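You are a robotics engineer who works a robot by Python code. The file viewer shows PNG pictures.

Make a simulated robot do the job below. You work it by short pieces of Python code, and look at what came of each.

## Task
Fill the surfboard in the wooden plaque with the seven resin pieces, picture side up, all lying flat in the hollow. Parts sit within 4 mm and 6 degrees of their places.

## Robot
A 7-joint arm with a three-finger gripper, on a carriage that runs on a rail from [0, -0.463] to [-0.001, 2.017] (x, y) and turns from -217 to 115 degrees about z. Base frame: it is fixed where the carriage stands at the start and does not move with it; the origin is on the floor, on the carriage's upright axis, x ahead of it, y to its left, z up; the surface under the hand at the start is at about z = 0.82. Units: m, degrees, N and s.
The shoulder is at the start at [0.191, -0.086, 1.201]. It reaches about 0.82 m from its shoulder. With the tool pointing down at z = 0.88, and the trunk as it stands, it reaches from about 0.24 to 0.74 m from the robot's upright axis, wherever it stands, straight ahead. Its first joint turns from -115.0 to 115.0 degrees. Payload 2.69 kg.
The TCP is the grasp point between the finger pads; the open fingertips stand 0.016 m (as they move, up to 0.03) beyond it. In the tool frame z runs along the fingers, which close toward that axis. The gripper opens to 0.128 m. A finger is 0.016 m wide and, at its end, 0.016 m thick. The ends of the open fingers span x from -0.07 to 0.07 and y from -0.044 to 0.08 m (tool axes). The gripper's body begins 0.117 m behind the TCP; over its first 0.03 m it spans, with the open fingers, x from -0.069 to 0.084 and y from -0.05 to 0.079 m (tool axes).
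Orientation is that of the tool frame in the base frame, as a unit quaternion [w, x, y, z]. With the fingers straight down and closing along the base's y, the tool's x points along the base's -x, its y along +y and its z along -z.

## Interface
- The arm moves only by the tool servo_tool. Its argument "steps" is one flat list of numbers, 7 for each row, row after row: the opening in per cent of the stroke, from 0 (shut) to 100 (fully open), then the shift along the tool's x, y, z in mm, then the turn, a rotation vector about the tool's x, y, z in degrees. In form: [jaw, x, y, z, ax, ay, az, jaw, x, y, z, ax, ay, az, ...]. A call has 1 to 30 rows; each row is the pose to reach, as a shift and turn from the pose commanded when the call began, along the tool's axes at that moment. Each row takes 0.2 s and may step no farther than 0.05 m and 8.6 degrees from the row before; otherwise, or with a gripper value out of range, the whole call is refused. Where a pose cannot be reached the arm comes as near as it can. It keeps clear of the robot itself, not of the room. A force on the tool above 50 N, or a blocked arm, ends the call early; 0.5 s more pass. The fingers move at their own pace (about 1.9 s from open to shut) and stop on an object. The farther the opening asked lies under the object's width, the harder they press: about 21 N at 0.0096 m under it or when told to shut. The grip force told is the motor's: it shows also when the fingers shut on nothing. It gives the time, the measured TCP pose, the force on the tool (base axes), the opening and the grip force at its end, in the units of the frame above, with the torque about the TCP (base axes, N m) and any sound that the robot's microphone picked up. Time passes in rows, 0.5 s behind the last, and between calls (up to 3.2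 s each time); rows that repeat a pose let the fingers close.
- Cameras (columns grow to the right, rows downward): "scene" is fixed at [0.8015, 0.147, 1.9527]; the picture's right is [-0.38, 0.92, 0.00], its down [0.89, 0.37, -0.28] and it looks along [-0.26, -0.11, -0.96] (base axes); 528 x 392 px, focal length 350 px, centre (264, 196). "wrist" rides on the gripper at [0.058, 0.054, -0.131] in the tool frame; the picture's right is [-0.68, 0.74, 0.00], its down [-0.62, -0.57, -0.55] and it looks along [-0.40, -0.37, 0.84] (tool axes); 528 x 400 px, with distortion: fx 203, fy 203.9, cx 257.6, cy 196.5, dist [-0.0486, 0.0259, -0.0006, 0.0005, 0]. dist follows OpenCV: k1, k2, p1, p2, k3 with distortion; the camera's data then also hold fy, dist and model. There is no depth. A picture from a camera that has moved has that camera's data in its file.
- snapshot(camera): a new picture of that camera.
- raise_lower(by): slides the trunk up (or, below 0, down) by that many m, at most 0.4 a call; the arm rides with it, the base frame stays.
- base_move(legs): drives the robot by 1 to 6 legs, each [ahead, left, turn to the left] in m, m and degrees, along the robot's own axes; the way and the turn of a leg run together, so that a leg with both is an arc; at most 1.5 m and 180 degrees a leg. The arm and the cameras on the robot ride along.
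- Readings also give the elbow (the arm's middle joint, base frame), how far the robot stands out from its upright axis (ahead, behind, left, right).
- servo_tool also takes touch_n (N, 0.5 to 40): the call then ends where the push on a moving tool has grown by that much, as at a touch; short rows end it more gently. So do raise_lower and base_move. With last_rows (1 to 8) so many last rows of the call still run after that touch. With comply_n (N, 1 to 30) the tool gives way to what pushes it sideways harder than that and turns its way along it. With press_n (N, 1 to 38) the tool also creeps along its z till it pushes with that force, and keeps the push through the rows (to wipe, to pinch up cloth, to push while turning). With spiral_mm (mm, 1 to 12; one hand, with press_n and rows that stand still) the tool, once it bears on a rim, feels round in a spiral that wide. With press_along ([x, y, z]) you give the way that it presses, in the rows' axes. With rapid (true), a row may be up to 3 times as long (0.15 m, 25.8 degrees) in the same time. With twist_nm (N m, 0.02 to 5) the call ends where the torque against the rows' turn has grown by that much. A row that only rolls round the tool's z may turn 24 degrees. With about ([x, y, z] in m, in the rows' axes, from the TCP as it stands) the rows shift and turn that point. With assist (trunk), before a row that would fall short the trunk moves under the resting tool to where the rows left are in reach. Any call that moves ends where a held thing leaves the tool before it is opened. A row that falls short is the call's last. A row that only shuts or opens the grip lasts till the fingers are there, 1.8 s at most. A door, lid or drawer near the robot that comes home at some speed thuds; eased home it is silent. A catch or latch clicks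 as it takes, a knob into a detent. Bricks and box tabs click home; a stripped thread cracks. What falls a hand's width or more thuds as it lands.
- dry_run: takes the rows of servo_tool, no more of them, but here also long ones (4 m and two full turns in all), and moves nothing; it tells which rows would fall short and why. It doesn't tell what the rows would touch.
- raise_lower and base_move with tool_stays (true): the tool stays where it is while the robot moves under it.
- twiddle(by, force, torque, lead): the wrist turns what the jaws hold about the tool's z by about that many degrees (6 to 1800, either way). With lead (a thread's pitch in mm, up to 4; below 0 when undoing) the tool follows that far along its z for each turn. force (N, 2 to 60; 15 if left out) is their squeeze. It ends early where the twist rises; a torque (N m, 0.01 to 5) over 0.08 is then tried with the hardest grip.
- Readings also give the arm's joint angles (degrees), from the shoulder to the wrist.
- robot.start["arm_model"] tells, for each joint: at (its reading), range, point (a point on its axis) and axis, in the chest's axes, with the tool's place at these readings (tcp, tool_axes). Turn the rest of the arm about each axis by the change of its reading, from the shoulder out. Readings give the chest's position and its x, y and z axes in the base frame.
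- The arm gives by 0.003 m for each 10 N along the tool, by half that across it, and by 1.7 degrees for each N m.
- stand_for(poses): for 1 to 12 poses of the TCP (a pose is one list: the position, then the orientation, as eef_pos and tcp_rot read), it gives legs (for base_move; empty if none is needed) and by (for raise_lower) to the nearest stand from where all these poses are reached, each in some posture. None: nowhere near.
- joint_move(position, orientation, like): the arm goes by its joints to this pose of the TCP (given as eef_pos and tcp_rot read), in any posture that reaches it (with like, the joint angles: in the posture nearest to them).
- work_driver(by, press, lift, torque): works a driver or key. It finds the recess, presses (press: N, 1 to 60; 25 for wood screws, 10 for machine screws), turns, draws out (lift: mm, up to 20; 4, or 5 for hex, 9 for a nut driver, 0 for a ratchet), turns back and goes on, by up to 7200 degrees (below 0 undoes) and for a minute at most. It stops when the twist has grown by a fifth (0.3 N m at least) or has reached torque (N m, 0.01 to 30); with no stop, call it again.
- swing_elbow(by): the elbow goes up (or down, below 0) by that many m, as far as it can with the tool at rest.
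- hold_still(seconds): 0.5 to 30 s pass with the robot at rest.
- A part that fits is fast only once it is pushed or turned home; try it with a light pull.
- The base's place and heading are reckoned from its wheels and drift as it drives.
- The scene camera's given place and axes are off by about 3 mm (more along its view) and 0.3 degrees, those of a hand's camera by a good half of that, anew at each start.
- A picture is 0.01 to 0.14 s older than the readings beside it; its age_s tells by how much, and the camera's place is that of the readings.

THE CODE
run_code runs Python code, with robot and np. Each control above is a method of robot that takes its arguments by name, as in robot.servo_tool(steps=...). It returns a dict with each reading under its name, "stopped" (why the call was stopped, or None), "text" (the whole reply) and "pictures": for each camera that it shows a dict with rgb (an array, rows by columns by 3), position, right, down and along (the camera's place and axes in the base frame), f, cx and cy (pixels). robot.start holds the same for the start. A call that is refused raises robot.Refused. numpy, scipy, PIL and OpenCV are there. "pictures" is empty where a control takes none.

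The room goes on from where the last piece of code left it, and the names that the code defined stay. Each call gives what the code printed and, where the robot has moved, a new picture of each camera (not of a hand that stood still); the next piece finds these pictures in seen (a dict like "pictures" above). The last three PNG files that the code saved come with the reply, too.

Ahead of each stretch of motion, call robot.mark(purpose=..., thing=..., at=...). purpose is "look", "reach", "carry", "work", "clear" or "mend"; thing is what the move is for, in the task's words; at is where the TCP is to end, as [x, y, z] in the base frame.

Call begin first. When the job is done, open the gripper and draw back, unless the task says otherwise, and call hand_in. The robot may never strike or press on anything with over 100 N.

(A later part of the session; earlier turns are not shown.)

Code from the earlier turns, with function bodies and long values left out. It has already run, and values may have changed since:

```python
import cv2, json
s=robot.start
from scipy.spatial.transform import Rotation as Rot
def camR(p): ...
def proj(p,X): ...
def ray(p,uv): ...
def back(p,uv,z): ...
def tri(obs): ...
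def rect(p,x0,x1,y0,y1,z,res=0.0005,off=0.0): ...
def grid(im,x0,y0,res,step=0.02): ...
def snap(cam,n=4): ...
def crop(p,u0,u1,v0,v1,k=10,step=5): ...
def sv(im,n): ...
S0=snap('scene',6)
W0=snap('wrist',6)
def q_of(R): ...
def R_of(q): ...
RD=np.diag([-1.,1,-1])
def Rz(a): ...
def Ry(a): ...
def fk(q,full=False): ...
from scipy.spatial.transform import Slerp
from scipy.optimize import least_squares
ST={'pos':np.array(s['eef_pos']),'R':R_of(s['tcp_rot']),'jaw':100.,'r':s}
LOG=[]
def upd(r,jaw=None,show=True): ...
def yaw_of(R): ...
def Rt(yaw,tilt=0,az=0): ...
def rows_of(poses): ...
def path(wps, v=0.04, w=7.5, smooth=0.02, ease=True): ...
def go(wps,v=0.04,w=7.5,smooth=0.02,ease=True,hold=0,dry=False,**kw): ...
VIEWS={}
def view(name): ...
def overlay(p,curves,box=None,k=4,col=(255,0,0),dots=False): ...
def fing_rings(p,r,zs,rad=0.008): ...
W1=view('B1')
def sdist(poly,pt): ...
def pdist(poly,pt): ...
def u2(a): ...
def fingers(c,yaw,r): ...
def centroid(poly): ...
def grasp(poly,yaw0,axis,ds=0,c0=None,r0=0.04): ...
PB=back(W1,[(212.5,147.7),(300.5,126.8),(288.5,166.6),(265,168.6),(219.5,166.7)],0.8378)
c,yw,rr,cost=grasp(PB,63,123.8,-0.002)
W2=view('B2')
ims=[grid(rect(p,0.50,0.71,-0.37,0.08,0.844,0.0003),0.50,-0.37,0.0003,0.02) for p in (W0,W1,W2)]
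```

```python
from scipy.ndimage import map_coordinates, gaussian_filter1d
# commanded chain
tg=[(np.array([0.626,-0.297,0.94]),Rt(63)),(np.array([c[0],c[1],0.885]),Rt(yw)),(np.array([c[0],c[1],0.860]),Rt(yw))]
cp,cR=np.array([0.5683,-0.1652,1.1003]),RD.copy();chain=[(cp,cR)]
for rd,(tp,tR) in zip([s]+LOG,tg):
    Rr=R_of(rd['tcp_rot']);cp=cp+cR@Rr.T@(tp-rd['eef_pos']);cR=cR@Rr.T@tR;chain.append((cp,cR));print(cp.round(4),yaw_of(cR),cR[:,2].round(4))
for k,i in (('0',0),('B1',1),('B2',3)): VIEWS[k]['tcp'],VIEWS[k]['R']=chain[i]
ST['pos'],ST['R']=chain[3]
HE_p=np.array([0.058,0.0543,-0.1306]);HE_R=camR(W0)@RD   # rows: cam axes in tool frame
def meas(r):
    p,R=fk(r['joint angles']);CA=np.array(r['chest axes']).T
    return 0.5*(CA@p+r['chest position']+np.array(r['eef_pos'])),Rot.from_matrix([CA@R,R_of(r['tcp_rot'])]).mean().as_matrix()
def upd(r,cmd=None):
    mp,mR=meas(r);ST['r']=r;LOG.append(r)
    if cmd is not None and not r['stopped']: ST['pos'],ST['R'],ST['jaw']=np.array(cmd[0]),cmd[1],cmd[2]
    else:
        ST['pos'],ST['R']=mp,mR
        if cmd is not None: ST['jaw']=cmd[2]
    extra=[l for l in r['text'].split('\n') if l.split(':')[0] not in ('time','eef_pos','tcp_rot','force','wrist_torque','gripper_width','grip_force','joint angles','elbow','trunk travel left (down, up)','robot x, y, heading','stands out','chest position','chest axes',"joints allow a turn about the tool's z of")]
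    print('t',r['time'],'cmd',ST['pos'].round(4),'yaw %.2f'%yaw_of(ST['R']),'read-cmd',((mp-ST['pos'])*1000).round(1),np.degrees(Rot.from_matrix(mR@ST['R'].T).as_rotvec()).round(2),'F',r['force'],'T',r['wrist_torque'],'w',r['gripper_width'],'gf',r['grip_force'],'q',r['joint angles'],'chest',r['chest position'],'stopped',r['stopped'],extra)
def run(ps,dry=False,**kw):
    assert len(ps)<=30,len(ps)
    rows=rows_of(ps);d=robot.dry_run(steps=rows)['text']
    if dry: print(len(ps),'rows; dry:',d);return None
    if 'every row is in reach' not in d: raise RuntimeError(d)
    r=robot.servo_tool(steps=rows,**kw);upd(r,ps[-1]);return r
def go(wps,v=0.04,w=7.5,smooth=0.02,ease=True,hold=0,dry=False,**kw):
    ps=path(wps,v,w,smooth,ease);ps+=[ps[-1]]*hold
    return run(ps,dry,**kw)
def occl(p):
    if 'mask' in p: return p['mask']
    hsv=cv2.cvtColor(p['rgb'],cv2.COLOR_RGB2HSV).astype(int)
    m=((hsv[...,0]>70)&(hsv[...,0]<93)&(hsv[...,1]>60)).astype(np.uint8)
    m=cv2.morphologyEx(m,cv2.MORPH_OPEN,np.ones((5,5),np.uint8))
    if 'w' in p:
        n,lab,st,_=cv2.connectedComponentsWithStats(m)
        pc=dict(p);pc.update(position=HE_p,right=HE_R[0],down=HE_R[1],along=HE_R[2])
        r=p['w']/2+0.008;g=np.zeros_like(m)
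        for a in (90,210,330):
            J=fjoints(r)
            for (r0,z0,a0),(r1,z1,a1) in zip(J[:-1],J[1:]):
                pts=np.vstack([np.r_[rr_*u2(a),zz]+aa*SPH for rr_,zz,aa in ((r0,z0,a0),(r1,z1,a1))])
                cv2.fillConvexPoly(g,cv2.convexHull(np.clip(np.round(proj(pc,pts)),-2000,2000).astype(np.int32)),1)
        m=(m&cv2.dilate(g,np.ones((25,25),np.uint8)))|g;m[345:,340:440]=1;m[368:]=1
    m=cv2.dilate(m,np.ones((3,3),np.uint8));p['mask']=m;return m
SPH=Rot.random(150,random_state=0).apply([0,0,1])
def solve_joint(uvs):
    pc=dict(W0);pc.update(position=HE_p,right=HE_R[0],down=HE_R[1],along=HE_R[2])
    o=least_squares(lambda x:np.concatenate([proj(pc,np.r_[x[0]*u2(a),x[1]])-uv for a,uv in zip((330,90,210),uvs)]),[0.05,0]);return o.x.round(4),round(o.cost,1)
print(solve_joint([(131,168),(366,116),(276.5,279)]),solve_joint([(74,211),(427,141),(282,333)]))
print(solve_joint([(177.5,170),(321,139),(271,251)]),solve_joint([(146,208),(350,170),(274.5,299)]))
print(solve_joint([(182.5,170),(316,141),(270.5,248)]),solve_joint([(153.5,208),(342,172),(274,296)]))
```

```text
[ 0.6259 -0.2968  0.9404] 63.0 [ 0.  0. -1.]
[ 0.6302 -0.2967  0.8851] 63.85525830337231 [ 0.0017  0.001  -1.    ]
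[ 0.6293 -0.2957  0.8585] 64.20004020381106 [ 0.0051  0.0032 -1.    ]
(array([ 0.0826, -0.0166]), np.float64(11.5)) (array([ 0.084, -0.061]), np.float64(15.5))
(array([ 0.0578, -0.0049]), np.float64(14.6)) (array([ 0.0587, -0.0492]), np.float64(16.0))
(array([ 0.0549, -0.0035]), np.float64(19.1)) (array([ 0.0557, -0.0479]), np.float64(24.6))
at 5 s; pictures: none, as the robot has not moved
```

```python
def tipz(w): return 0.030-(0.075-np.sqrt(0.075**2-(w/2-0.0204)**2))
def fjoints(r):
    t=tipz(2*(r-0.008));return [(r,t-0.006,0.0085),(r+0.001,t-0.03,0.009),(r+0.0095,t-0.0326,0.0095),(r+0.004,t-0.045,0.0115),(r+0.006,t-0.068,0.0125),(r+0.0105,t-0.077,0.0115),(r+0.002,t-0.082,0.010),(0.036,-0.118,0.012)]
def rot2(a): c_,s_=np.cos(np.radians(a)),np.sin(np.radians(a));return np.array([[c_,-s_],[s_,c_]])
def rv(v): return Rot.from_rotvec(np.radians(v)).as_matrix()
# parameter store, mm and degrees
PAR={};PRI={}
def setp(k,v,sig): PAR[k]=np.array(v,float).ravel();PRI[k]=(PAR[k].copy(),np.broadcast_to(np.array(sig,float),PAR[k].shape).copy())
setp('he',np.zeros(6),[1.3]*3+[.2]*3);setp('sc',np.zeros(6),[3,3,5,.3,.3,.3])
setp('z',[820,24,18,7.5],[3,2,2,2])  # table, plaque, piece thickness, depth
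setp('pose_P',[600.8,-166.8,98.7],[5,5,2])
setp('rect',[-29,386,87.5,4],[5,5,5,1])
setp('hol',[[0,30],[58,46],[118,54.5],[180,56],[242,50],[295,35],[330,19],[353,4]],6)
def hollow(P,side):
    H=P['hol'].reshape(-1,2).copy();st=P['rect'][3];H[0,0]=0;H[-1,1]=st
    return np.vstack([[0,st],H])*[1,side]
def toolpose(P,v):
    p=VIEWS[v];d=P['v_'+v];return p['tcp']+d[:3]/1000,rv(d[3:])@p['R']
def cam(P,v):
    p=VIEWS[v];q={k:p[k] for k in p if k in('rgb','f','fy','cx','cy','dist','w')}
    if 'w' in p:
        t,R=toolpose(P,v);q['position']=t+R@(HE_p+P['he'][:3]/1000);M=HE_R@rv(P['he'][3:]).T@R.T;q['tcp']=t;q['R']=R
    else: q['position']=p['position']+P['sc'][:3]/1000;M=camR(p)@rv(P['sc'][3:]).T
    q['right'],q['down'],q['along']=M;return q
def place(poly,pose,z): return np.c_[poly@rot2(pose[2]).T+pose[:2],np.full(len(poly),z)]/1000
def curve(P,v,key):
    zt,hp,th,dp=P['z']
    if key[0]=='P':
        if key[1] in('top','bot'):
            a,b,h,_=P['rect'];return place(np.array([[a,-h],[b,-h],[b,h],[a,h]]),P['pose_P'],zt+(hp if key[1]=='top' else 0))
        return place(hollow(P,key[2]),P['pose_P'],zt+hp-(dp if key[1]=='floor' else 0))
    n,state,lev=key;sh=P['sh_'+n].reshape(-1,2);ps=P['pose_'+n+state];dz=0 if lev=='top' else th
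    if state[0]=='t': return place(sh,ps,zt+th-dz)
    if state[0]=='p': return place(sh@rot2(ps[2]).T+ps[:2],P['pose_P'],zt+hp-dp+th-dz+(ps[3] if len(ps)>3 else 0))
    X=place(sh,ps,-dz)@rv([ps[4],ps[5],0]).T+[0,0,ps[3]/1000];t,R=toolpose(P,v)   # in hand: frame = tool@RD.T
    return X@(R@RD.T).T+t
def area(X): Q=np.roll(X,-1,0);return (X[:,0]*Q[:,1]-X[:,1]*Q[:,0]).sum()/2
OBS={};CONT={}
def addview(v,cont,sig=(0.5,0.1)):
    CONT[v]=cont
    if 'w' in VIEWS[v]: setp('v_'+v,np.zeros(6),[sig[0]]*3+[sig[1]]*3)
def detect(v,win=2.5,maxd=0.55):
    p=VIEWS[v];q=cam(PAR,v);H,W=p['rgb'].shape[:2];wr='w' in p
    if 'lab' not in p: p['lab']=cv2.cvtColor(p['rgb'].astype(np.float32)/255,cv2.COLOR_RGB2Lab)
    base=occl(p) if wr else p.get('mask',np.zeros((H,W),np.uint8));sil={}
    for n,st in CONT[v]:
        uv=proj(q,np.vstack([curve(PAR,v,(n,st,l)) for l in('top','bot')]));m=np.zeros((H,W),np.uint8)
        if np.abs(uv).max()<3000: cv2.fillConvexPoly(m,cv2.convexHull(np.round(uv).astype(np.int32)),1)
        sil[n]=(cv2.dilate(m,np.ones((5,5),np.uint8)),st)
    keys=[('P','top'),('P','rim',1),('P','rim',-1)]+[(n,st,'top') for n,st in CONT[v]]
    if wr: keys+=[('P','bot'),('P','floor',1),('P','floor',-1)]+[(n,st,'bot') for n,st in CONT[v] if st[0]!='p']
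    out=[];ds=np.arange(-win-1,win+1.01,0.25)
    for key in keys:
        X=curve(PAR,v,key);sg=np.sign(area(X))*(-1 if key[1] in('rim','floor') else 1);low='bot' in key or 'floor' in key
        k2=tuple({'top':'bot','bot':'top','rim':'floor','floor':'rim'}.get(a,a) if i>0 else a for i,a in enumerate(key));X2=curve(PAR,v,k2)
        m=base.copy()
        for n,(mm,st) in sil.items():
            if n!=key[0] and (key[0]=='P' or (key[1][0]!='h' and (st[0]=='h' or low))): m|=mm
        I=[];T=[];UV=[];N=[];WT=[]
        for i in range(len(X)):
            a,b=X[i],X[(i+1)%len(X)];d=b-a;no=np.array([d[1],-d[0],0])*sg;no/=np.linalg.norm(no)
            ua,ub=proj(q,[a,b]);L=np.linalg.norm(ua-ub)
            if not np.isfinite(L): continue
            ns=int(min(L,700)/3)
            if ns<2: continue
            t=(np.arange(ns)+.5)/ns;Pt=a+t[:,None]*d;uv=proj(q,Pt);tn=proj(q,Pt+d*1e-3)-uv;tn/=np.linalg.norm(tn,axis=1,keepdims=True)+1e-12
            nn=np.c_[tn[:,1],-tn[:,0]];nn*=np.sign(((proj(q,Pt+no*1e-4)-uv)*nn).sum(1))[:,None]
            wall=((proj(q,Pt+X2[i]-X[i])-uv)*nn).sum(1)*(-1 if low else 1)   # visible wall width, px
            Xc=(Pt-q['position'])
            ok=(uv[:,0]>5)&(uv[:,0]<W-6)&(uv[:,1]>5)&(uv[:,1]<H-6)&(np.linalg.norm(uv-ua,axis=1)>2)&(np.linalg.norm(uv-ub,axis=1)>2)
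            if wr: ok&=np.linalg.norm(Xc,axis=1)<maxd
            if low: ok&=wall>2.8
            for j in np.where(ok)[0]:
                chk=np.round(uv[j]+np.array([-1.5,0,1.5])[:,None]*nn[j]).astype(int)
                if m[chk[:,1],chk[:,0]].any(): continue
                G=uv[j]+ds[:,None,None]*nn[j]+np.array([-1.5,-.75,0,.75,1.5])[None,:,None]*tn[j]
                pr=cv2.remap(p['lab'],G[...,0].astype(np.float32),G[...,1].astype(np.float32),cv2.INTER_CUBIC).mean(1)
                g=np.linalg.norm(gaussian_filter1d(pr,2,axis=0,order=1)*4,axis=1)
                pk=[k for k in range(3,len(ds)-3) if g[k]>=g[k-1] and g[k]>g[k+1] and g[k]>3.5]
                if wall[j]>2: pk=[k for k in pk if (ds[k]>-max(wall[j]*.6,win-2.5) if low else ds[k]<max(wall[j]*.6,win-2.5))]
                if not pk: continue
                gm=max(g[k] for k in pk);pk=[k for k in pk if g[k]>0.5*gm];k=pk[0] if not low else max(pk,key=lambda k:g[k])
                dd=ds[k]+0.25*0.5*(g[k-1]-g[k+1])/(g[k-1]-2*g[k]+g[k+1])
                I.append(i);T.append(t[j]);UV.append(uv[j]+dd*nn[j]);N.append(nn[j]);WT.append((0.4 if -0.3<wall[j]<1.8 else 1)*(0.6 if low else 1))
        if I: out.append((key,np.array(I),np.array(T),np.array(UV),np.array(N),np.array(WT)))
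    OBS[v]=out
def vres(P,v):
    q=cam(P,v);o=[]
    if not OBS[v]: return np.zeros(0)
    Xs=[]
    for key,I,T,UV,N,WT in OBS[v]:
        X=curve(P,v,key);Xs.append(X[I]+T[:,None]*(X[(I+1)%len(X)]-X[I]))
    return ((proj(q,np.vstack(Xs))-np.vstack([o[3] for o in OBS[v]]))*np.vstack([o[4] for o in OBS[v]])).sum(1)
def deps(v):
    d={'z','pose_P','rect','hol'}|({'he','v_'+v} if 'w' in VIEWS[v] else {'sc'})
    for n,st in CONT[v]: d|={'sh_'+n,'pose_'+n+st}
    return d
def solve(views,free,it=4,sig=0.6):
    idx={};n=0
    for k in free: idx[k]=slice(n,n+len(PAR[k]));n+=len(PAR[k])
    for _ in range(it):
        A=np.zeros((n,n));b=np.zeros(n)
        for k in free:
            w=1/PRI[k][1]**2;A[idx[k],idx[k]]+=np.diag(w);b[idx[k]]+=w*(PAR[k]-PRI[k][0])
        for v in views:
            r0=vres(PAR,v)
            if not len(r0): continue
            w=np.concatenate([o[5] for o in OBS[v]])**2/sig**2/(1+(r0/max(0.4,1.5*np.median(np.abs(r0))))**2);J=np.zeros((len(r0),n))
            for k in deps(v)&set(free):
                for i in range(len(PAR[k])):
                    PAR[k][i]+=1e-3;J[:,idx[k].start+i]=(vres(PAR,v)-r0)/1e-3;PAR[k][i]-=1e-3
            A+=J.T@(J*w[:,None]);b+=J.T@(w*r0)
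        dx=-np.linalg.solve(A,b)
        for k in free: PAR[k]+=dx[idx[k]]
    C=np.sqrt(np.diag(np.linalg.inv(A)));return {k:C[idx[k]] for k in free}
def fit(views,free=None,wins=(4,2.5,1.5),show=True):
    if free is None: free=sorted(set().union(*[deps(v) for v in views]))
    for w in wins:
        for v in views: detect(v,w)
        sd=solve(views,free)
    if show:
        print({v:(len(vres(PAR,v)),round(float(np.median(np.abs(vres(PAR,v)))),2)) for v in views})
        for k in free:
            if show==True or any(k.startswith(a) for a in show): print(k,PAR[k].round(2).tolist(),'+-',sd[k].round(2).tolist())
def showfit(v,box=None,k=3,name='a.png',dots=True,extra=[]):
    q=cam(PAR,v);keys=[('P','top'),('P','rim',1),('P','rim',-1)]+[(n,st,'top') for n,st in CONT[v]];cs=[]
    for key in keys:
        X=curve(PAR,v,key);cs.append(dens(X))
    im=overlay(q,[(o[3],(255,255,0)) for o in OBS.get(v,[])] if dots else [],box,k)
    u0,v0=(box[0],box[2]) if box else (0,0)
    for X in cs+extra:
        col=(255,0,0)
        if isinstance(X,tuple): X,col=X
        uv=(proj(q,X)-[u0,v0]+.5)*k-.5
        for a,b in zip(uv,np.roll(uv,-1,0)):
            if max(np.abs(a).max(),np.abs(b).max())<4000: cv2.line(im,tuple(np.round(a*16).astype(int).tolist()),tuple(np.round(b*16).astype(int).tolist()),col,1,cv2.LINE_AA,4)
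    sv(im,name)
def dens(X,n=12): return np.vstack([a+np.linspace(0,1,n,endpoint=False)[:,None]*(b-a) for a,b in zip(X,np.roll(X,-1,0))])
def newpiece(n,W,sig=3):
    W=np.asarray(W)[:,:2]*1000;d=W[1]-W[0];a=np.degrees(np.arctan2(d[1],d[0]));sh=(W-W[0])@rot2(a)
    sg=np.full(sh.shape,float(sig));sg[0]=1e-3;sg[1,1]=1e-3
    setp('sh_'+n,sh,sg.ravel());setp('pose_'+n+'t',[*W[0],a],[5,5,4])
newpiece('B',PB)
newpiece('C',back(W0,[(305.5,199.5),(331.7,167),(343.8,177.7),(339,185.5),(327.5,202.3)],0.838))
VIEWS['S0']=S0;m=np.zeros(S0['rgb'].shape[:2],np.uint8);m[:182,205:220]=1;m[:186,150:185]=1;m[:152,144:160]=1;S0['mask']=m
for v in ('0','B1','B2','S0'): addview(v,[('B','t'),('C','t')])
fit(['0','B1','B2','S0'])
showfit('B1',(180,528,50,290),4,'a.png');showfit('B2',(180,528,50,330),4,'b.png');showfit('S0',(135,330,165,275),8,'c.png')
```

```text
{'0': (533, 0.15), 'B1': (455, 0.14), 'B2': (507, 0.12), 'S0': (246, 0.17)}
he [-0.99, 0.18, 0.27, 0.05, 0.16, 0.0] +- [0.8, 0.82, 1.17, 0.1, 0.08, 0.16]
hol [0.0, 30.07, 56.69, 46.29, 118.77, 54.78, 179.47, 55.99, 241.08, 49.71, 294.5, 37.31, 332.09, 20.86, 356.65, 4.0] +- [6.0, 0.26, 1.95, 0.48, 2.95, 0.34, 3.42, 0.29, 3.88, 0.69, 5.59, 1.72, 5.3, 3.52, 4.13, 6.0]
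pose_Bt [647.85, -344.43, 124.0] +- [0.9, 1.0, 0.24]
pose_Ct [781.54, -208.63, 109.06] +- [1.08, 1.38, 0.7]
pose_P [600.27, -167.38, 98.73] +- [0.7, 0.75, 0.17]
rect [-29.58, 384.74, 87.53, 3.89] +- [0.22, 1.36, 0.24, 0.05]
sc [0.68, 0.66, 0.48, 0.18, -0.03, 0.13] +- [2.64, 2.68, 3.3, 0.14, 0.14, 0.17]
sh_B [0.0, -0.0, 104.55, -0.0, 83.88, -45.07, 54.75, -40.96, 0.06, -25.26] +- [0.0, 0.0, 1.22, 0.0, 0.95, 0.45, 2.35, 0.66, 1.27, 0.38]
sh_C [-0.0, 0.0, 95.2, 0.0, 88.38, -41.45, 67.46, -45.61, 18.48, -51.1] +- [0.0, 0.0, 2.5, 0.0, 2.54, 1.83, 2.97, 1.06, 2.17, 1.14]
v_0 [0.11, -0.11, -0.19, -0.08, 0.05, 0.03] +- [0.47, 0.47, 0.44, 0.09, 0.09, 0.07]
v_B1 [-0.75, -0.33, 0.61, 0.03, -0.03, 0.17] +- [0.36, 0.36, 0.36, 0.08, 0.08, 0.06]
v_B2 [0.64, 0.43, -0.47, 0.0, 0.09, -0.2] +- [0.36, 0.36, 0.4, 0.08, 0.08, 0.07]
z [821.18, 24.96, 17.14, 8.86] +- [1.42, 0.46, 0.33, 0.27]
at 5 s; pictures: a.png, b.png, c.png
```

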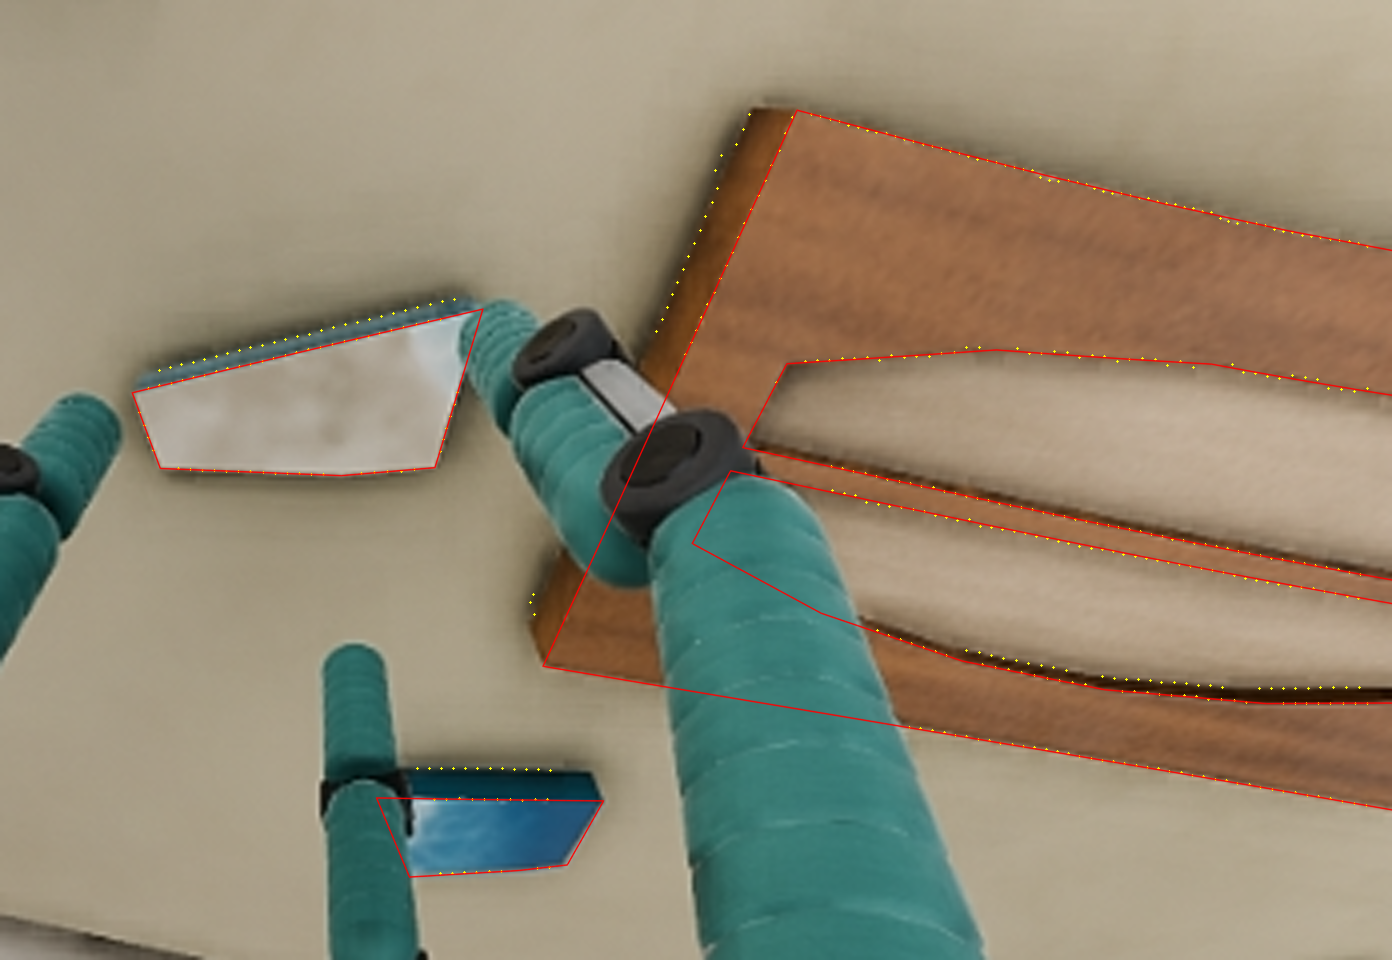

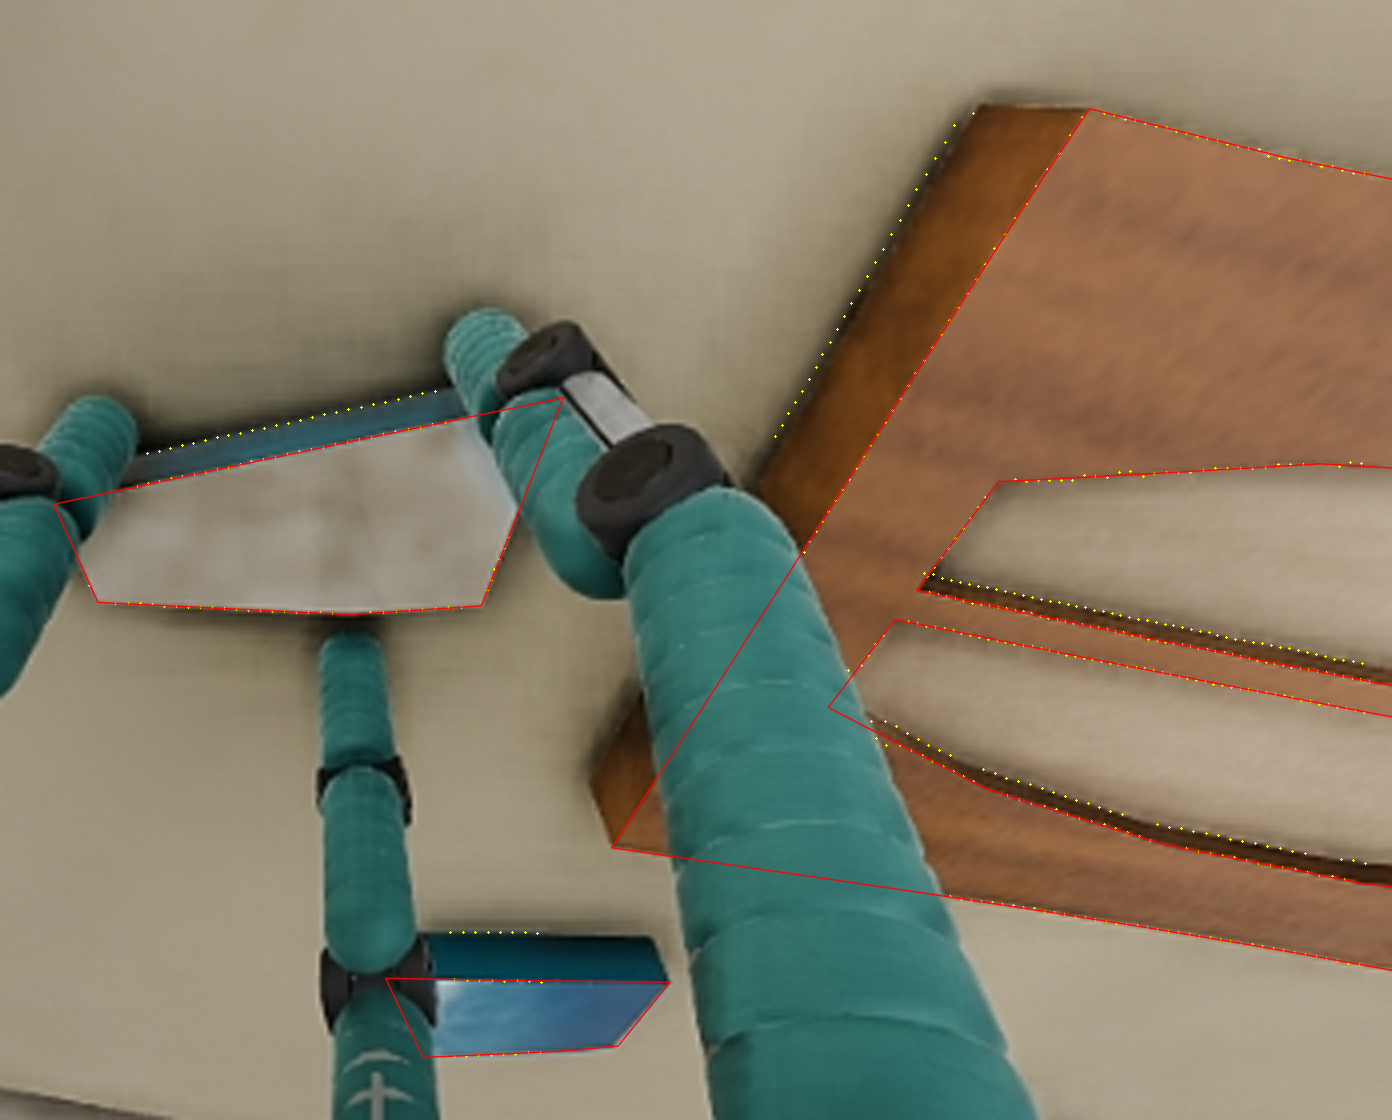

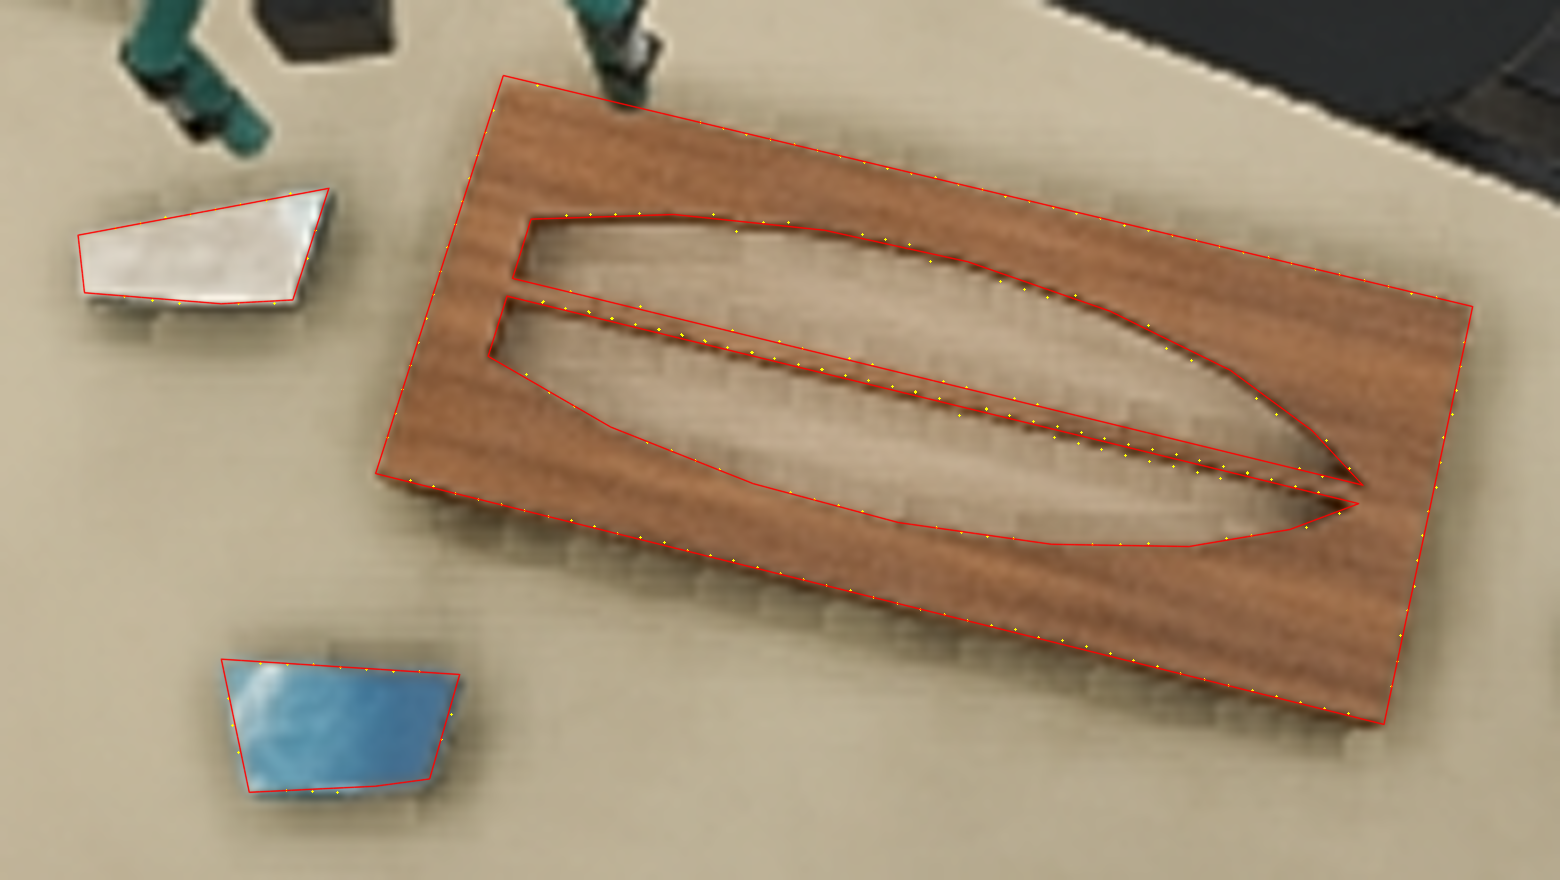

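```python
def view(name,cont=None,sig=(0.6,0.15)):
    p=snap('wrist',3);mp,mR=meas(ST['r']);p['cmd']=(ST['pos'].copy(),ST['R'].copy());p['read']=(mp,mR)
    p['tcp']=(ST['pos']+mp)/2;p['R']=Rot.from_matrix([ST['R'],mR]).mean().as_matrix();p['w']=ST['r']['gripper_width'];VIEWS[name]=p
    if cont is not None: addview(name,cont,sig)
    return p
for k,rd in (('0',s),('B1',LOG[0]),('B2',LOG[2])):
    p=VIEWS[k];p['cmd']=(p['tcp'],p['R']);p['read']=meas(rd);p['tcp']=(p['cmd'][0]+p['read'][0])/2;p['R']=Rot.from_matrix([p['cmd'][1],p['read'][1]]).mean().as_matrix();addview(k,CONT[k],(0.6,0.15))
fit(['0','B1','B2','S0'],show=('z','he','v_','pose'))
c,yw,rr,cost=grasp(curve(PAR,'B2',('B','t','top')),63,124,-0.002);print(c,yw,rr)
def cmd_for(v,pos,R):
    # command that brings the tool, as measured in view v, to pos,R
    t,Rv=toolpose(PAR,v);cp,cR=VIEWS[v]['cmd'];return cp+(np.array(pos)-t),R@Rv.T@cR
w=2*(rr-0.008);ztop=(PAR['z'][0]+PAR['z'][2])/1000
p,R=cmd_for('B2',[c[0],c[1],ztop-0.0075+tipz(w)],Rt(yw));R=Rt(yaw_of(R));print(p,w)
r=run([(p,R,(w+0.008)/0.00128),(p,R,(w-0.012)/0.00128),(p,R,(w-0.012)/0.00128)])
setp('pose_Bt2',PAR['pose_Bt'],[3,3,3]);view('B3',[('B','t2'),('C','t')]);fit(['B3'],['v_B3','pose_Bt2']);showfit('B3',(170,350,110,250),7)
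```

```text
{'0': (533, 0.15), 'B1': (455, 0.13), 'B2': (505, 0.13), 'S0': (243, 0.14)}
he [-0.66, 0.43, 0.21, 0.1, 0.09, -0.01] +- [0.87, 0.86, 1.17, 0.11, 0.1, 0.16]
pose_Bt [647.88, -344.88, 123.98] +- [0.97, 1.08, 0.25]
pose_Ct [781.78, -208.91, 109.02] +- [1.18, 1.44, 0.7]
pose_P [600.2, -167.69, 98.73] +- [0.79, 0.84, 0.17]
v_0 [0.15, -0.07, -0.18, -0.1, 0.1, 0.02] +- [0.56, 0.56, 0.52, 0.12, 0.13, 0.09]
v_B1 [-0.27, -0.17, 0.3, -0.0, -0.04, 0.12] +- [0.43, 0.42, 0.42, 0.1, 0.11, 0.09]
v_B2 [0.12, 0.24, -0.17, 0.04, 0.05, -0.14] +- [0.43, 0.43, 0.47, 0.1, 0.1, 0.09]
z [820.72, 25.25, 17.17, 8.85] +- [1.46, 0.46, 0.33, 0.27]
[ 0.62880203 -0.29753186] 63.97594080822271 0.037280841715290995
[ 0.62810324 -0.29772694  0.86069783] 0.05856168343058199
t 6.1 cmd [ 0.6281 -0.2977  0.8607] yaw 64.22 read-cmd [0.6 0.2 0.2] [ 0.05 -0.06  0.05] F [-0.9, -0.7, 1.1] T [-0.05, 0.0, 0.01] w 0.0576 gf 20.8 q [38.4, -14.2, 74.8, 54.8, -15.7, 58.9, -104.3] chest [0.0002, -0.0004, 1.2212] stopped None ['mean force: [-0.02, 0.07, 0.63]']
{'B3': (504, 0.13)}
v_B3 [0.35, 0.04, 0.41, 0.06, -0.22, -0.0] +- [0.18, 0.14, 0.23, 0.07, 0.07, 0.07]
pose_Bt2 [647.83, -344.86, 124.39] +- [0.49, 0.78, 0.33]
at 6 s; pictures: scene, wrist, a.png
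```

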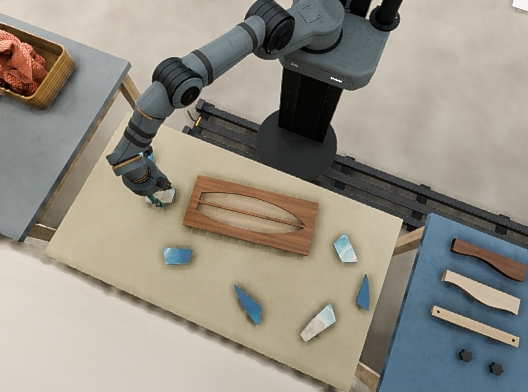

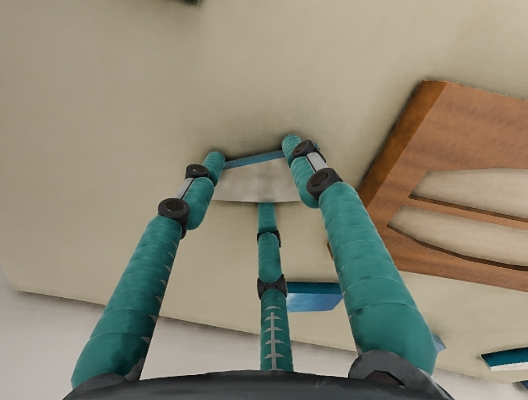

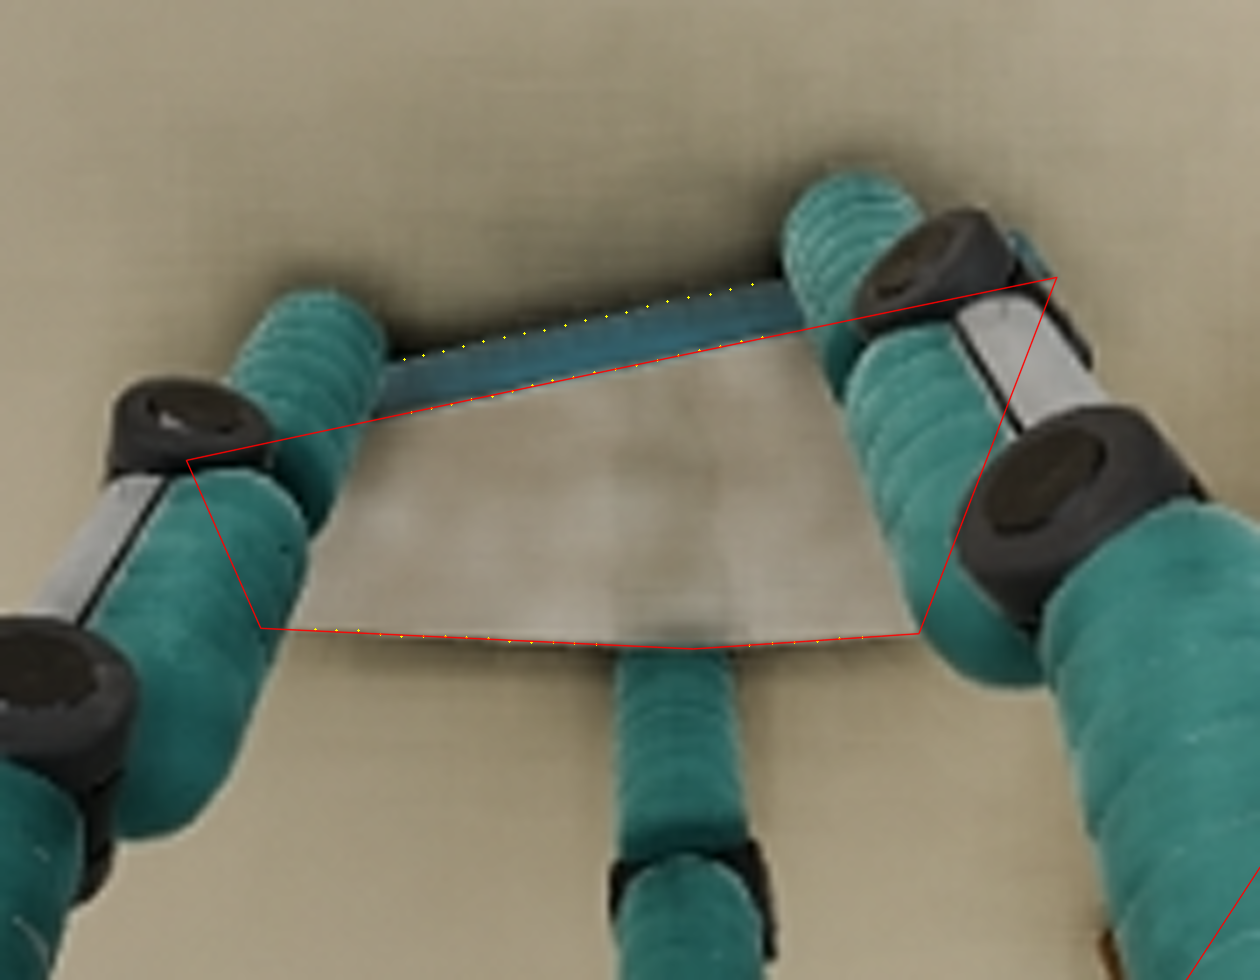

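```python
def to_hand(n,st,v):
    t,R=toolpose(PAR,v);F=R@RD.T;ps=PAR['pose_'+n+st];o=F.T@(np.array([ps[0],ps[1],PAR['z'][0]+PAR['z'][2]])/1000-t)*1000
    up=F.T@[0,0,1];rx,ry=np.degrees(-up[1]),np.degrees(up[0]);T=rv([rx,ry,0])
    z=o[2]-(T@[o[0],o[1],0])[2]
    setp('pose_'+n+'h',[o[0],o[1],ps[2]-yaw_of(R),z,rx,ry],[.7,.7,1,.3,.4,.4])
def tool_for(n,pb,dz):
    # tool pose that puts the held piece at board pose pb (s,t,angle), its underside dz mm above the rim
    h=PAR['pose_'+n+'h'];T=rv([h[4],h[5],0]);Rh=T@Rz(h[2]);oh=T@[h[0],h[1],0]+[0,0,h[3]]
    P=PAR['pose_P'];zt,hp,th,dp=PAR['z'];ow=np.r_[P[:2]+rot2(P[2])@np.array(pb[:2]),zt+hp+th+dz];F=Rz(P[2]+pb[2])@Rh.T
    return (ow-F@oh)/1000,F@RD
def board(X): P=PAR['pose_P'];return (np.asarray(X)[...,:2]*1000-P[:2])@rot2(P[2])
def inb(n,pb): return PAR['sh_'+n].reshape(-1,2)@rot2(pb[2]).T+np.array(pb[:2])
def clear(poly,side): H=hollow(PAR,side)/1000;return np.array([-pdist(H,q/1000)*1000 for q in poly])
to_hand('B','t2','B3');print(PAR['pose_Bh'])
pb=(7,-4.9,0);print(clear(inb('B',pb),-1))
p,R=tool_for('B',pb,4);print(p,yaw_of(R),R[:,2])
robot.mark(purpose='carry',thing='short sand-coloured tail resin piece',at=[float(a) for a in tool_for('B',(0.7,-4.5,0),-8)[0]])
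p0=ST['pos'].copy();R=Rt(yaw_of(R))
r=go([(p0+[0,0,0.045],ST['R'],ST['jaw'],0.02),(p+[0,0,0.018],R,ST['jaw'],0.035),(p,R,ST['jaw'],0.012)])
view('B4',[('B','h'),('C','t')]);fit(['B4'],['v_B4','pose_Bh']);showfit('B4',(100,528,0,330),3)
```

```text
[-34.37359997 -37.62667591  60.14143957 -23.30994275   0.18988784
   0.18754258]
[1.0048034  1.00480337 0.95747775 1.14427285 1.8190623 ]
[ 0.60727677 -0.10916765  0.89045607] 38.58772976374471 [ 4.62560826e-03 -5.48973938e-04 -9.99989151e-01]
t 9.0 cmd [ 0.6073 -0.1092  0.8905] yaw 38.59 read-cmd [ 0.2 -0.2  0. ] [0.16 0.05 0.01] F [-0.7, -0.1, -0.4] T [0.03, 0.02, -0.01] w 0.0576 gf 20.8 q [34.5, -31.6, 57.4, 89.2, -9.8, 38.8, -51.7] chest [0.0002, -0.0004, 1.2211] stopped None []
{'B4': (874, 0.17)}
v_B4 [-0.53, -0.36, 0.45, -0.1, -0.17, -0.03] +- [0.06, 0.13, 0.1, 0.04, 0.05, 0.02]
pose_Bh [-34.39, -37.55, 60.07, -23.33, 0.2, 0.12] +- [0.41, 0.51, 0.34, 0.28, 0.36, 0.34]
at 9 s; pictures: scene, wrist, a.png
```

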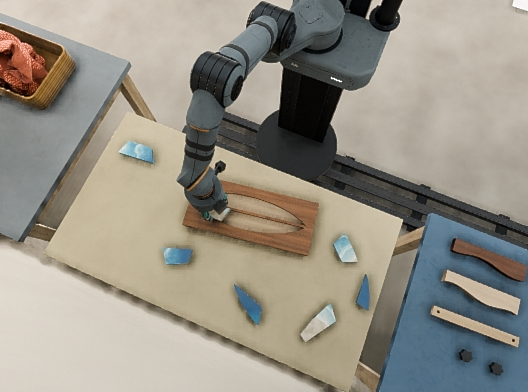

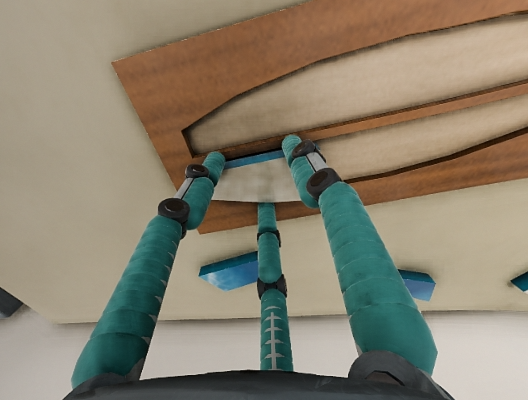

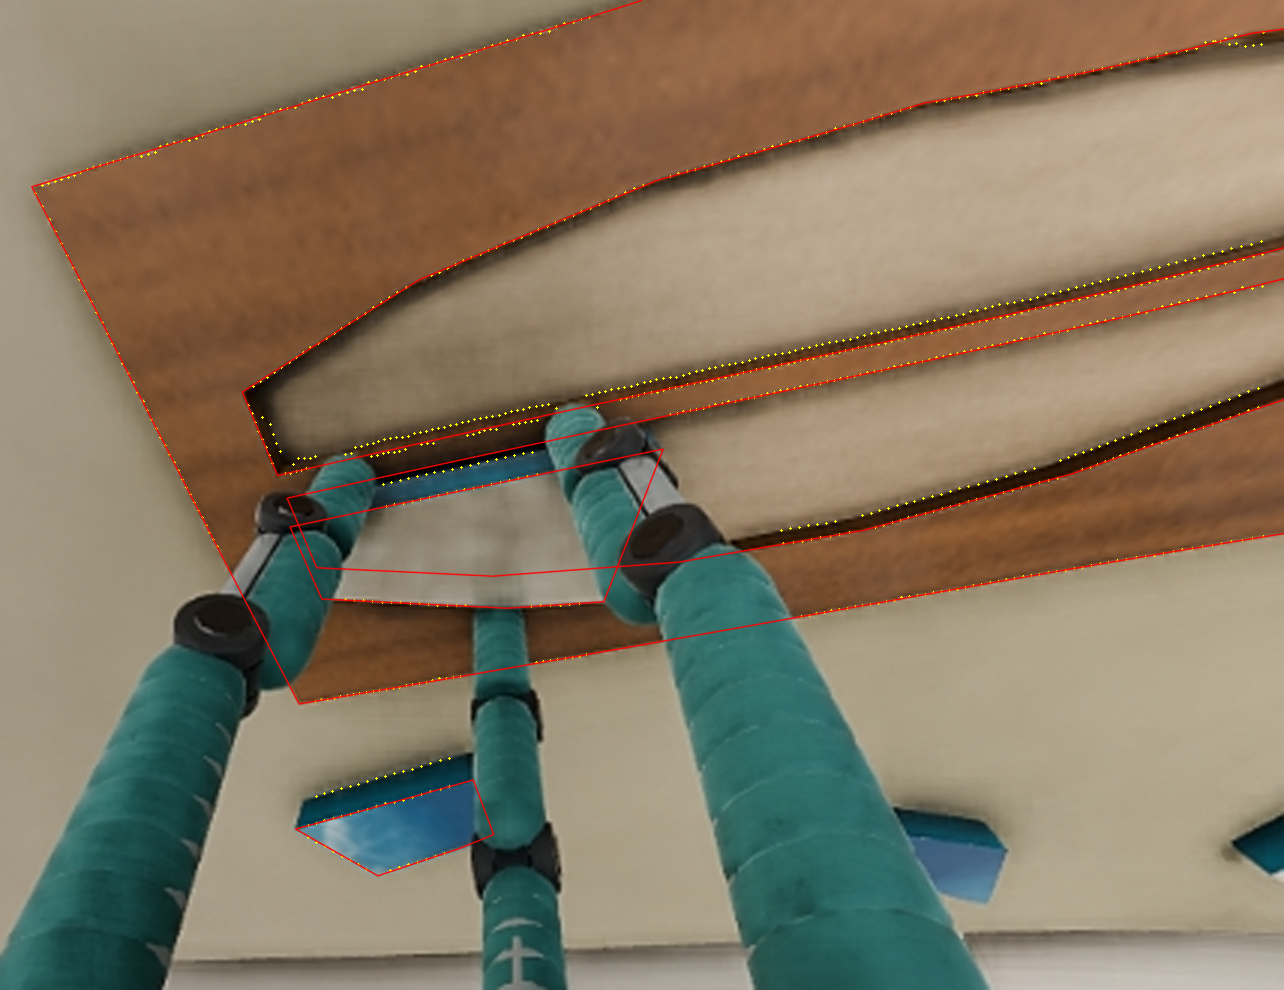

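```python
ALL=['0','B1','B2','B3','B4','S0']
fit(ALL,wins=(1.5,),show=False);to_hand('B','t2','B3');fit(ALL,wins=(1.5,))
def held(n,v):
    X=curve(PAR,v,(n,'h','bot'));b=board(X);d=b[1]-b[0]
    print('held',n,'s,t,ang',b[0].round(2),round(np.degrees(np.arctan2(d[1],d[0])),2),'above rim',(X[:,2]*1000-PAR['z'][0]-PAR['z'][1]).round(1),'clear',clear(b,np.sign(b[:,1].mean())).round(2));return b
held('B','B4')
```

```text
{'0': (535, 0.16), 'B1': (456, 0.14), 'B2': (505, 0.13), 'B3': (503, 0.14), 'B4': (880, 0.15), 'S0': (243, 0.14)}
he [-0.38, 0.27, -0.04, 0.12, 0.04, 0.06] +- [0.66, 0.71, 0.85, 0.08, 0.07, 0.13]
hol [0.0, 29.8, 55.08, 45.86, 119.12, 54.93, 179.69, 56.04, 240.22, 49.91, 295.08, 37.25, 331.59, 20.97, 354.91, 4.0] +- [6.0, 0.16, 1.17, 0.28, 1.48, 0.19, 1.89, 0.17, 1.96, 0.38, 5.67, 1.35, 5.5, 3.43, 5.45, 6.0]
pose_Bh [-34.45, -38.0, 60.01, -23.54, 0.07, 0.06] +- [0.56, 0.65, 0.39, 0.3, 0.38, 0.35]
pose_Bt [648.23, -345.25, 123.91] +- [0.77, 0.86, 0.22]
pose_Bt2 [648.19, -345.07, 124.33] +- [0.89, 1.12, 0.39]
pose_Ct [783.12, -210.05, 108.96] +- [0.89, 1.12, 0.49]
pose_P [600.38, -167.91, 98.64] +- [0.6, 0.69, 0.14]
rect [-29.61, 385.39, 87.54, 3.82] +- [0.14, 1.29, 0.19, 0.03]
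sc [0.92, 0.85, 2.56, 0.17, -0.07, 0.12] +- [2.63, 2.67, 3.19, 0.13, 0.14, 0.15]
sh_B [0.0, -0.0, 104.51, -0.0, 84.62, -45.37, 54.62, -41.11, 0.14, -25.25] +- [0.0, 0.0, 1.19, 0.0, 0.88, 0.36, 2.1, 0.57, 1.18, 0.34]
sh_C [-0.0, 0.0, 95.45, 0.0, 88.64, -41.86, 67.53, -46.02, 18.72, -51.08] +- [0.0, 0.0, 2.61, 0.0, 2.63, 1.79, 2.97, 0.86, 1.66, 0.89]
v_0 [0.18, -0.01, -0.24, -0.07, 0.07, 0.03] +- [0.52, 0.51, 0.47, 0.11, 0.11, 0.08]
v_B1 [-0.31, -0.15, 0.19, -0.03, 0.03, 0.11] +- [0.36, 0.34, 0.38, 0.09, 0.1, 0.07]
v_B2 [0.01, 0.29, -0.46, 0.05, 0.16, -0.15] +- [0.34, 0.34, 0.35, 0.09, 0.09, 0.08]
v_B3 [0.29, 0.15, 0.07, 0.08, -0.11, 0.0] +- [0.36, 0.34, 0.36, 0.09, 0.09, 0.09]
v_B4 [-0.21, -0.26, 0.41, -0.11, -0.08, -0.03] +- [0.41, 0.44, 0.32, 0.08, 0.08, 0.07]
z [819.79, 26.43, 17.47, 9.17] +- [0.92, 0.23, 0.23, 0.16]
held B s,t,ang [ 6.58 -4.61] -0.07 above rim [3.7 3.6 3.6 3.6 3.6] clear [0.78 0.91 0.89 0.93 1.82]
at 9 s; pictures: none, as the robot has not moved
```

```python
def lin(p,R=None,n=4,jaw=None):
    R=ST['R'] if R is None else R;jaw=ST['jaw'] if jaw is None else jaw;sl=Slerp([0,1],Rot.from_matrix([ST['R'],R]))
    return [(ST['pos']+(np.array(p)-ST['pos'])*t,sl(t).as_matrix(),jaw) for t in np.arange(1,n+1)/n]
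p,R=cmd_for('B4',*tool_for('B',(6.6,-4.7,0),-7));R=Rt(yaw_of(R))
r=run(lin(p,R,5),touch_n=3)
view('B5',[('B','h'),('C','t')]);fit(['B5'],['v_B5','pose_Bh']);showfit('B5',(130,400,70,260),5,dots=False);held('B','B5')
```

```text
t 10.4 cmd [ 0.6073 -0.1091  0.8798] yaw 38.66 read-cmd [ 0.5 -0.1 -0.3] [ 0.12  0.08 -0.11] F [0.9, -0.4, -1.1] T [0.03, 0.01, -0.01] w 0.0576 gf 21.1 q [34.3, -31.4, 59.1, 88.7, -9.4, 37.5, -51.3] chest [0.0004, -0.0004, 1.2211] stopped None []
{'B5': (879, 0.14)}
v_B5 [0.56, -0.71, 1.1, -0.01, 0.07, -0.02] +- [0.05, 0.12, 0.09, 0.04, 0.05, 0.02]
pose_Bh [-34.52, -38.03, 60.02, -23.54, 0.04, 0.01] +- [0.44, 0.51, 0.35, 0.28, 0.36, 0.35]
held B s,t,ang [ 6.09 -5.31] -0.04 above rim [-6.5 -6.4 -6.5 -6.5 -6.6] clear [1.49 1.56 0.17 0.2  1.01]
at 10 s; pictures: scene, wrist, a.png
```

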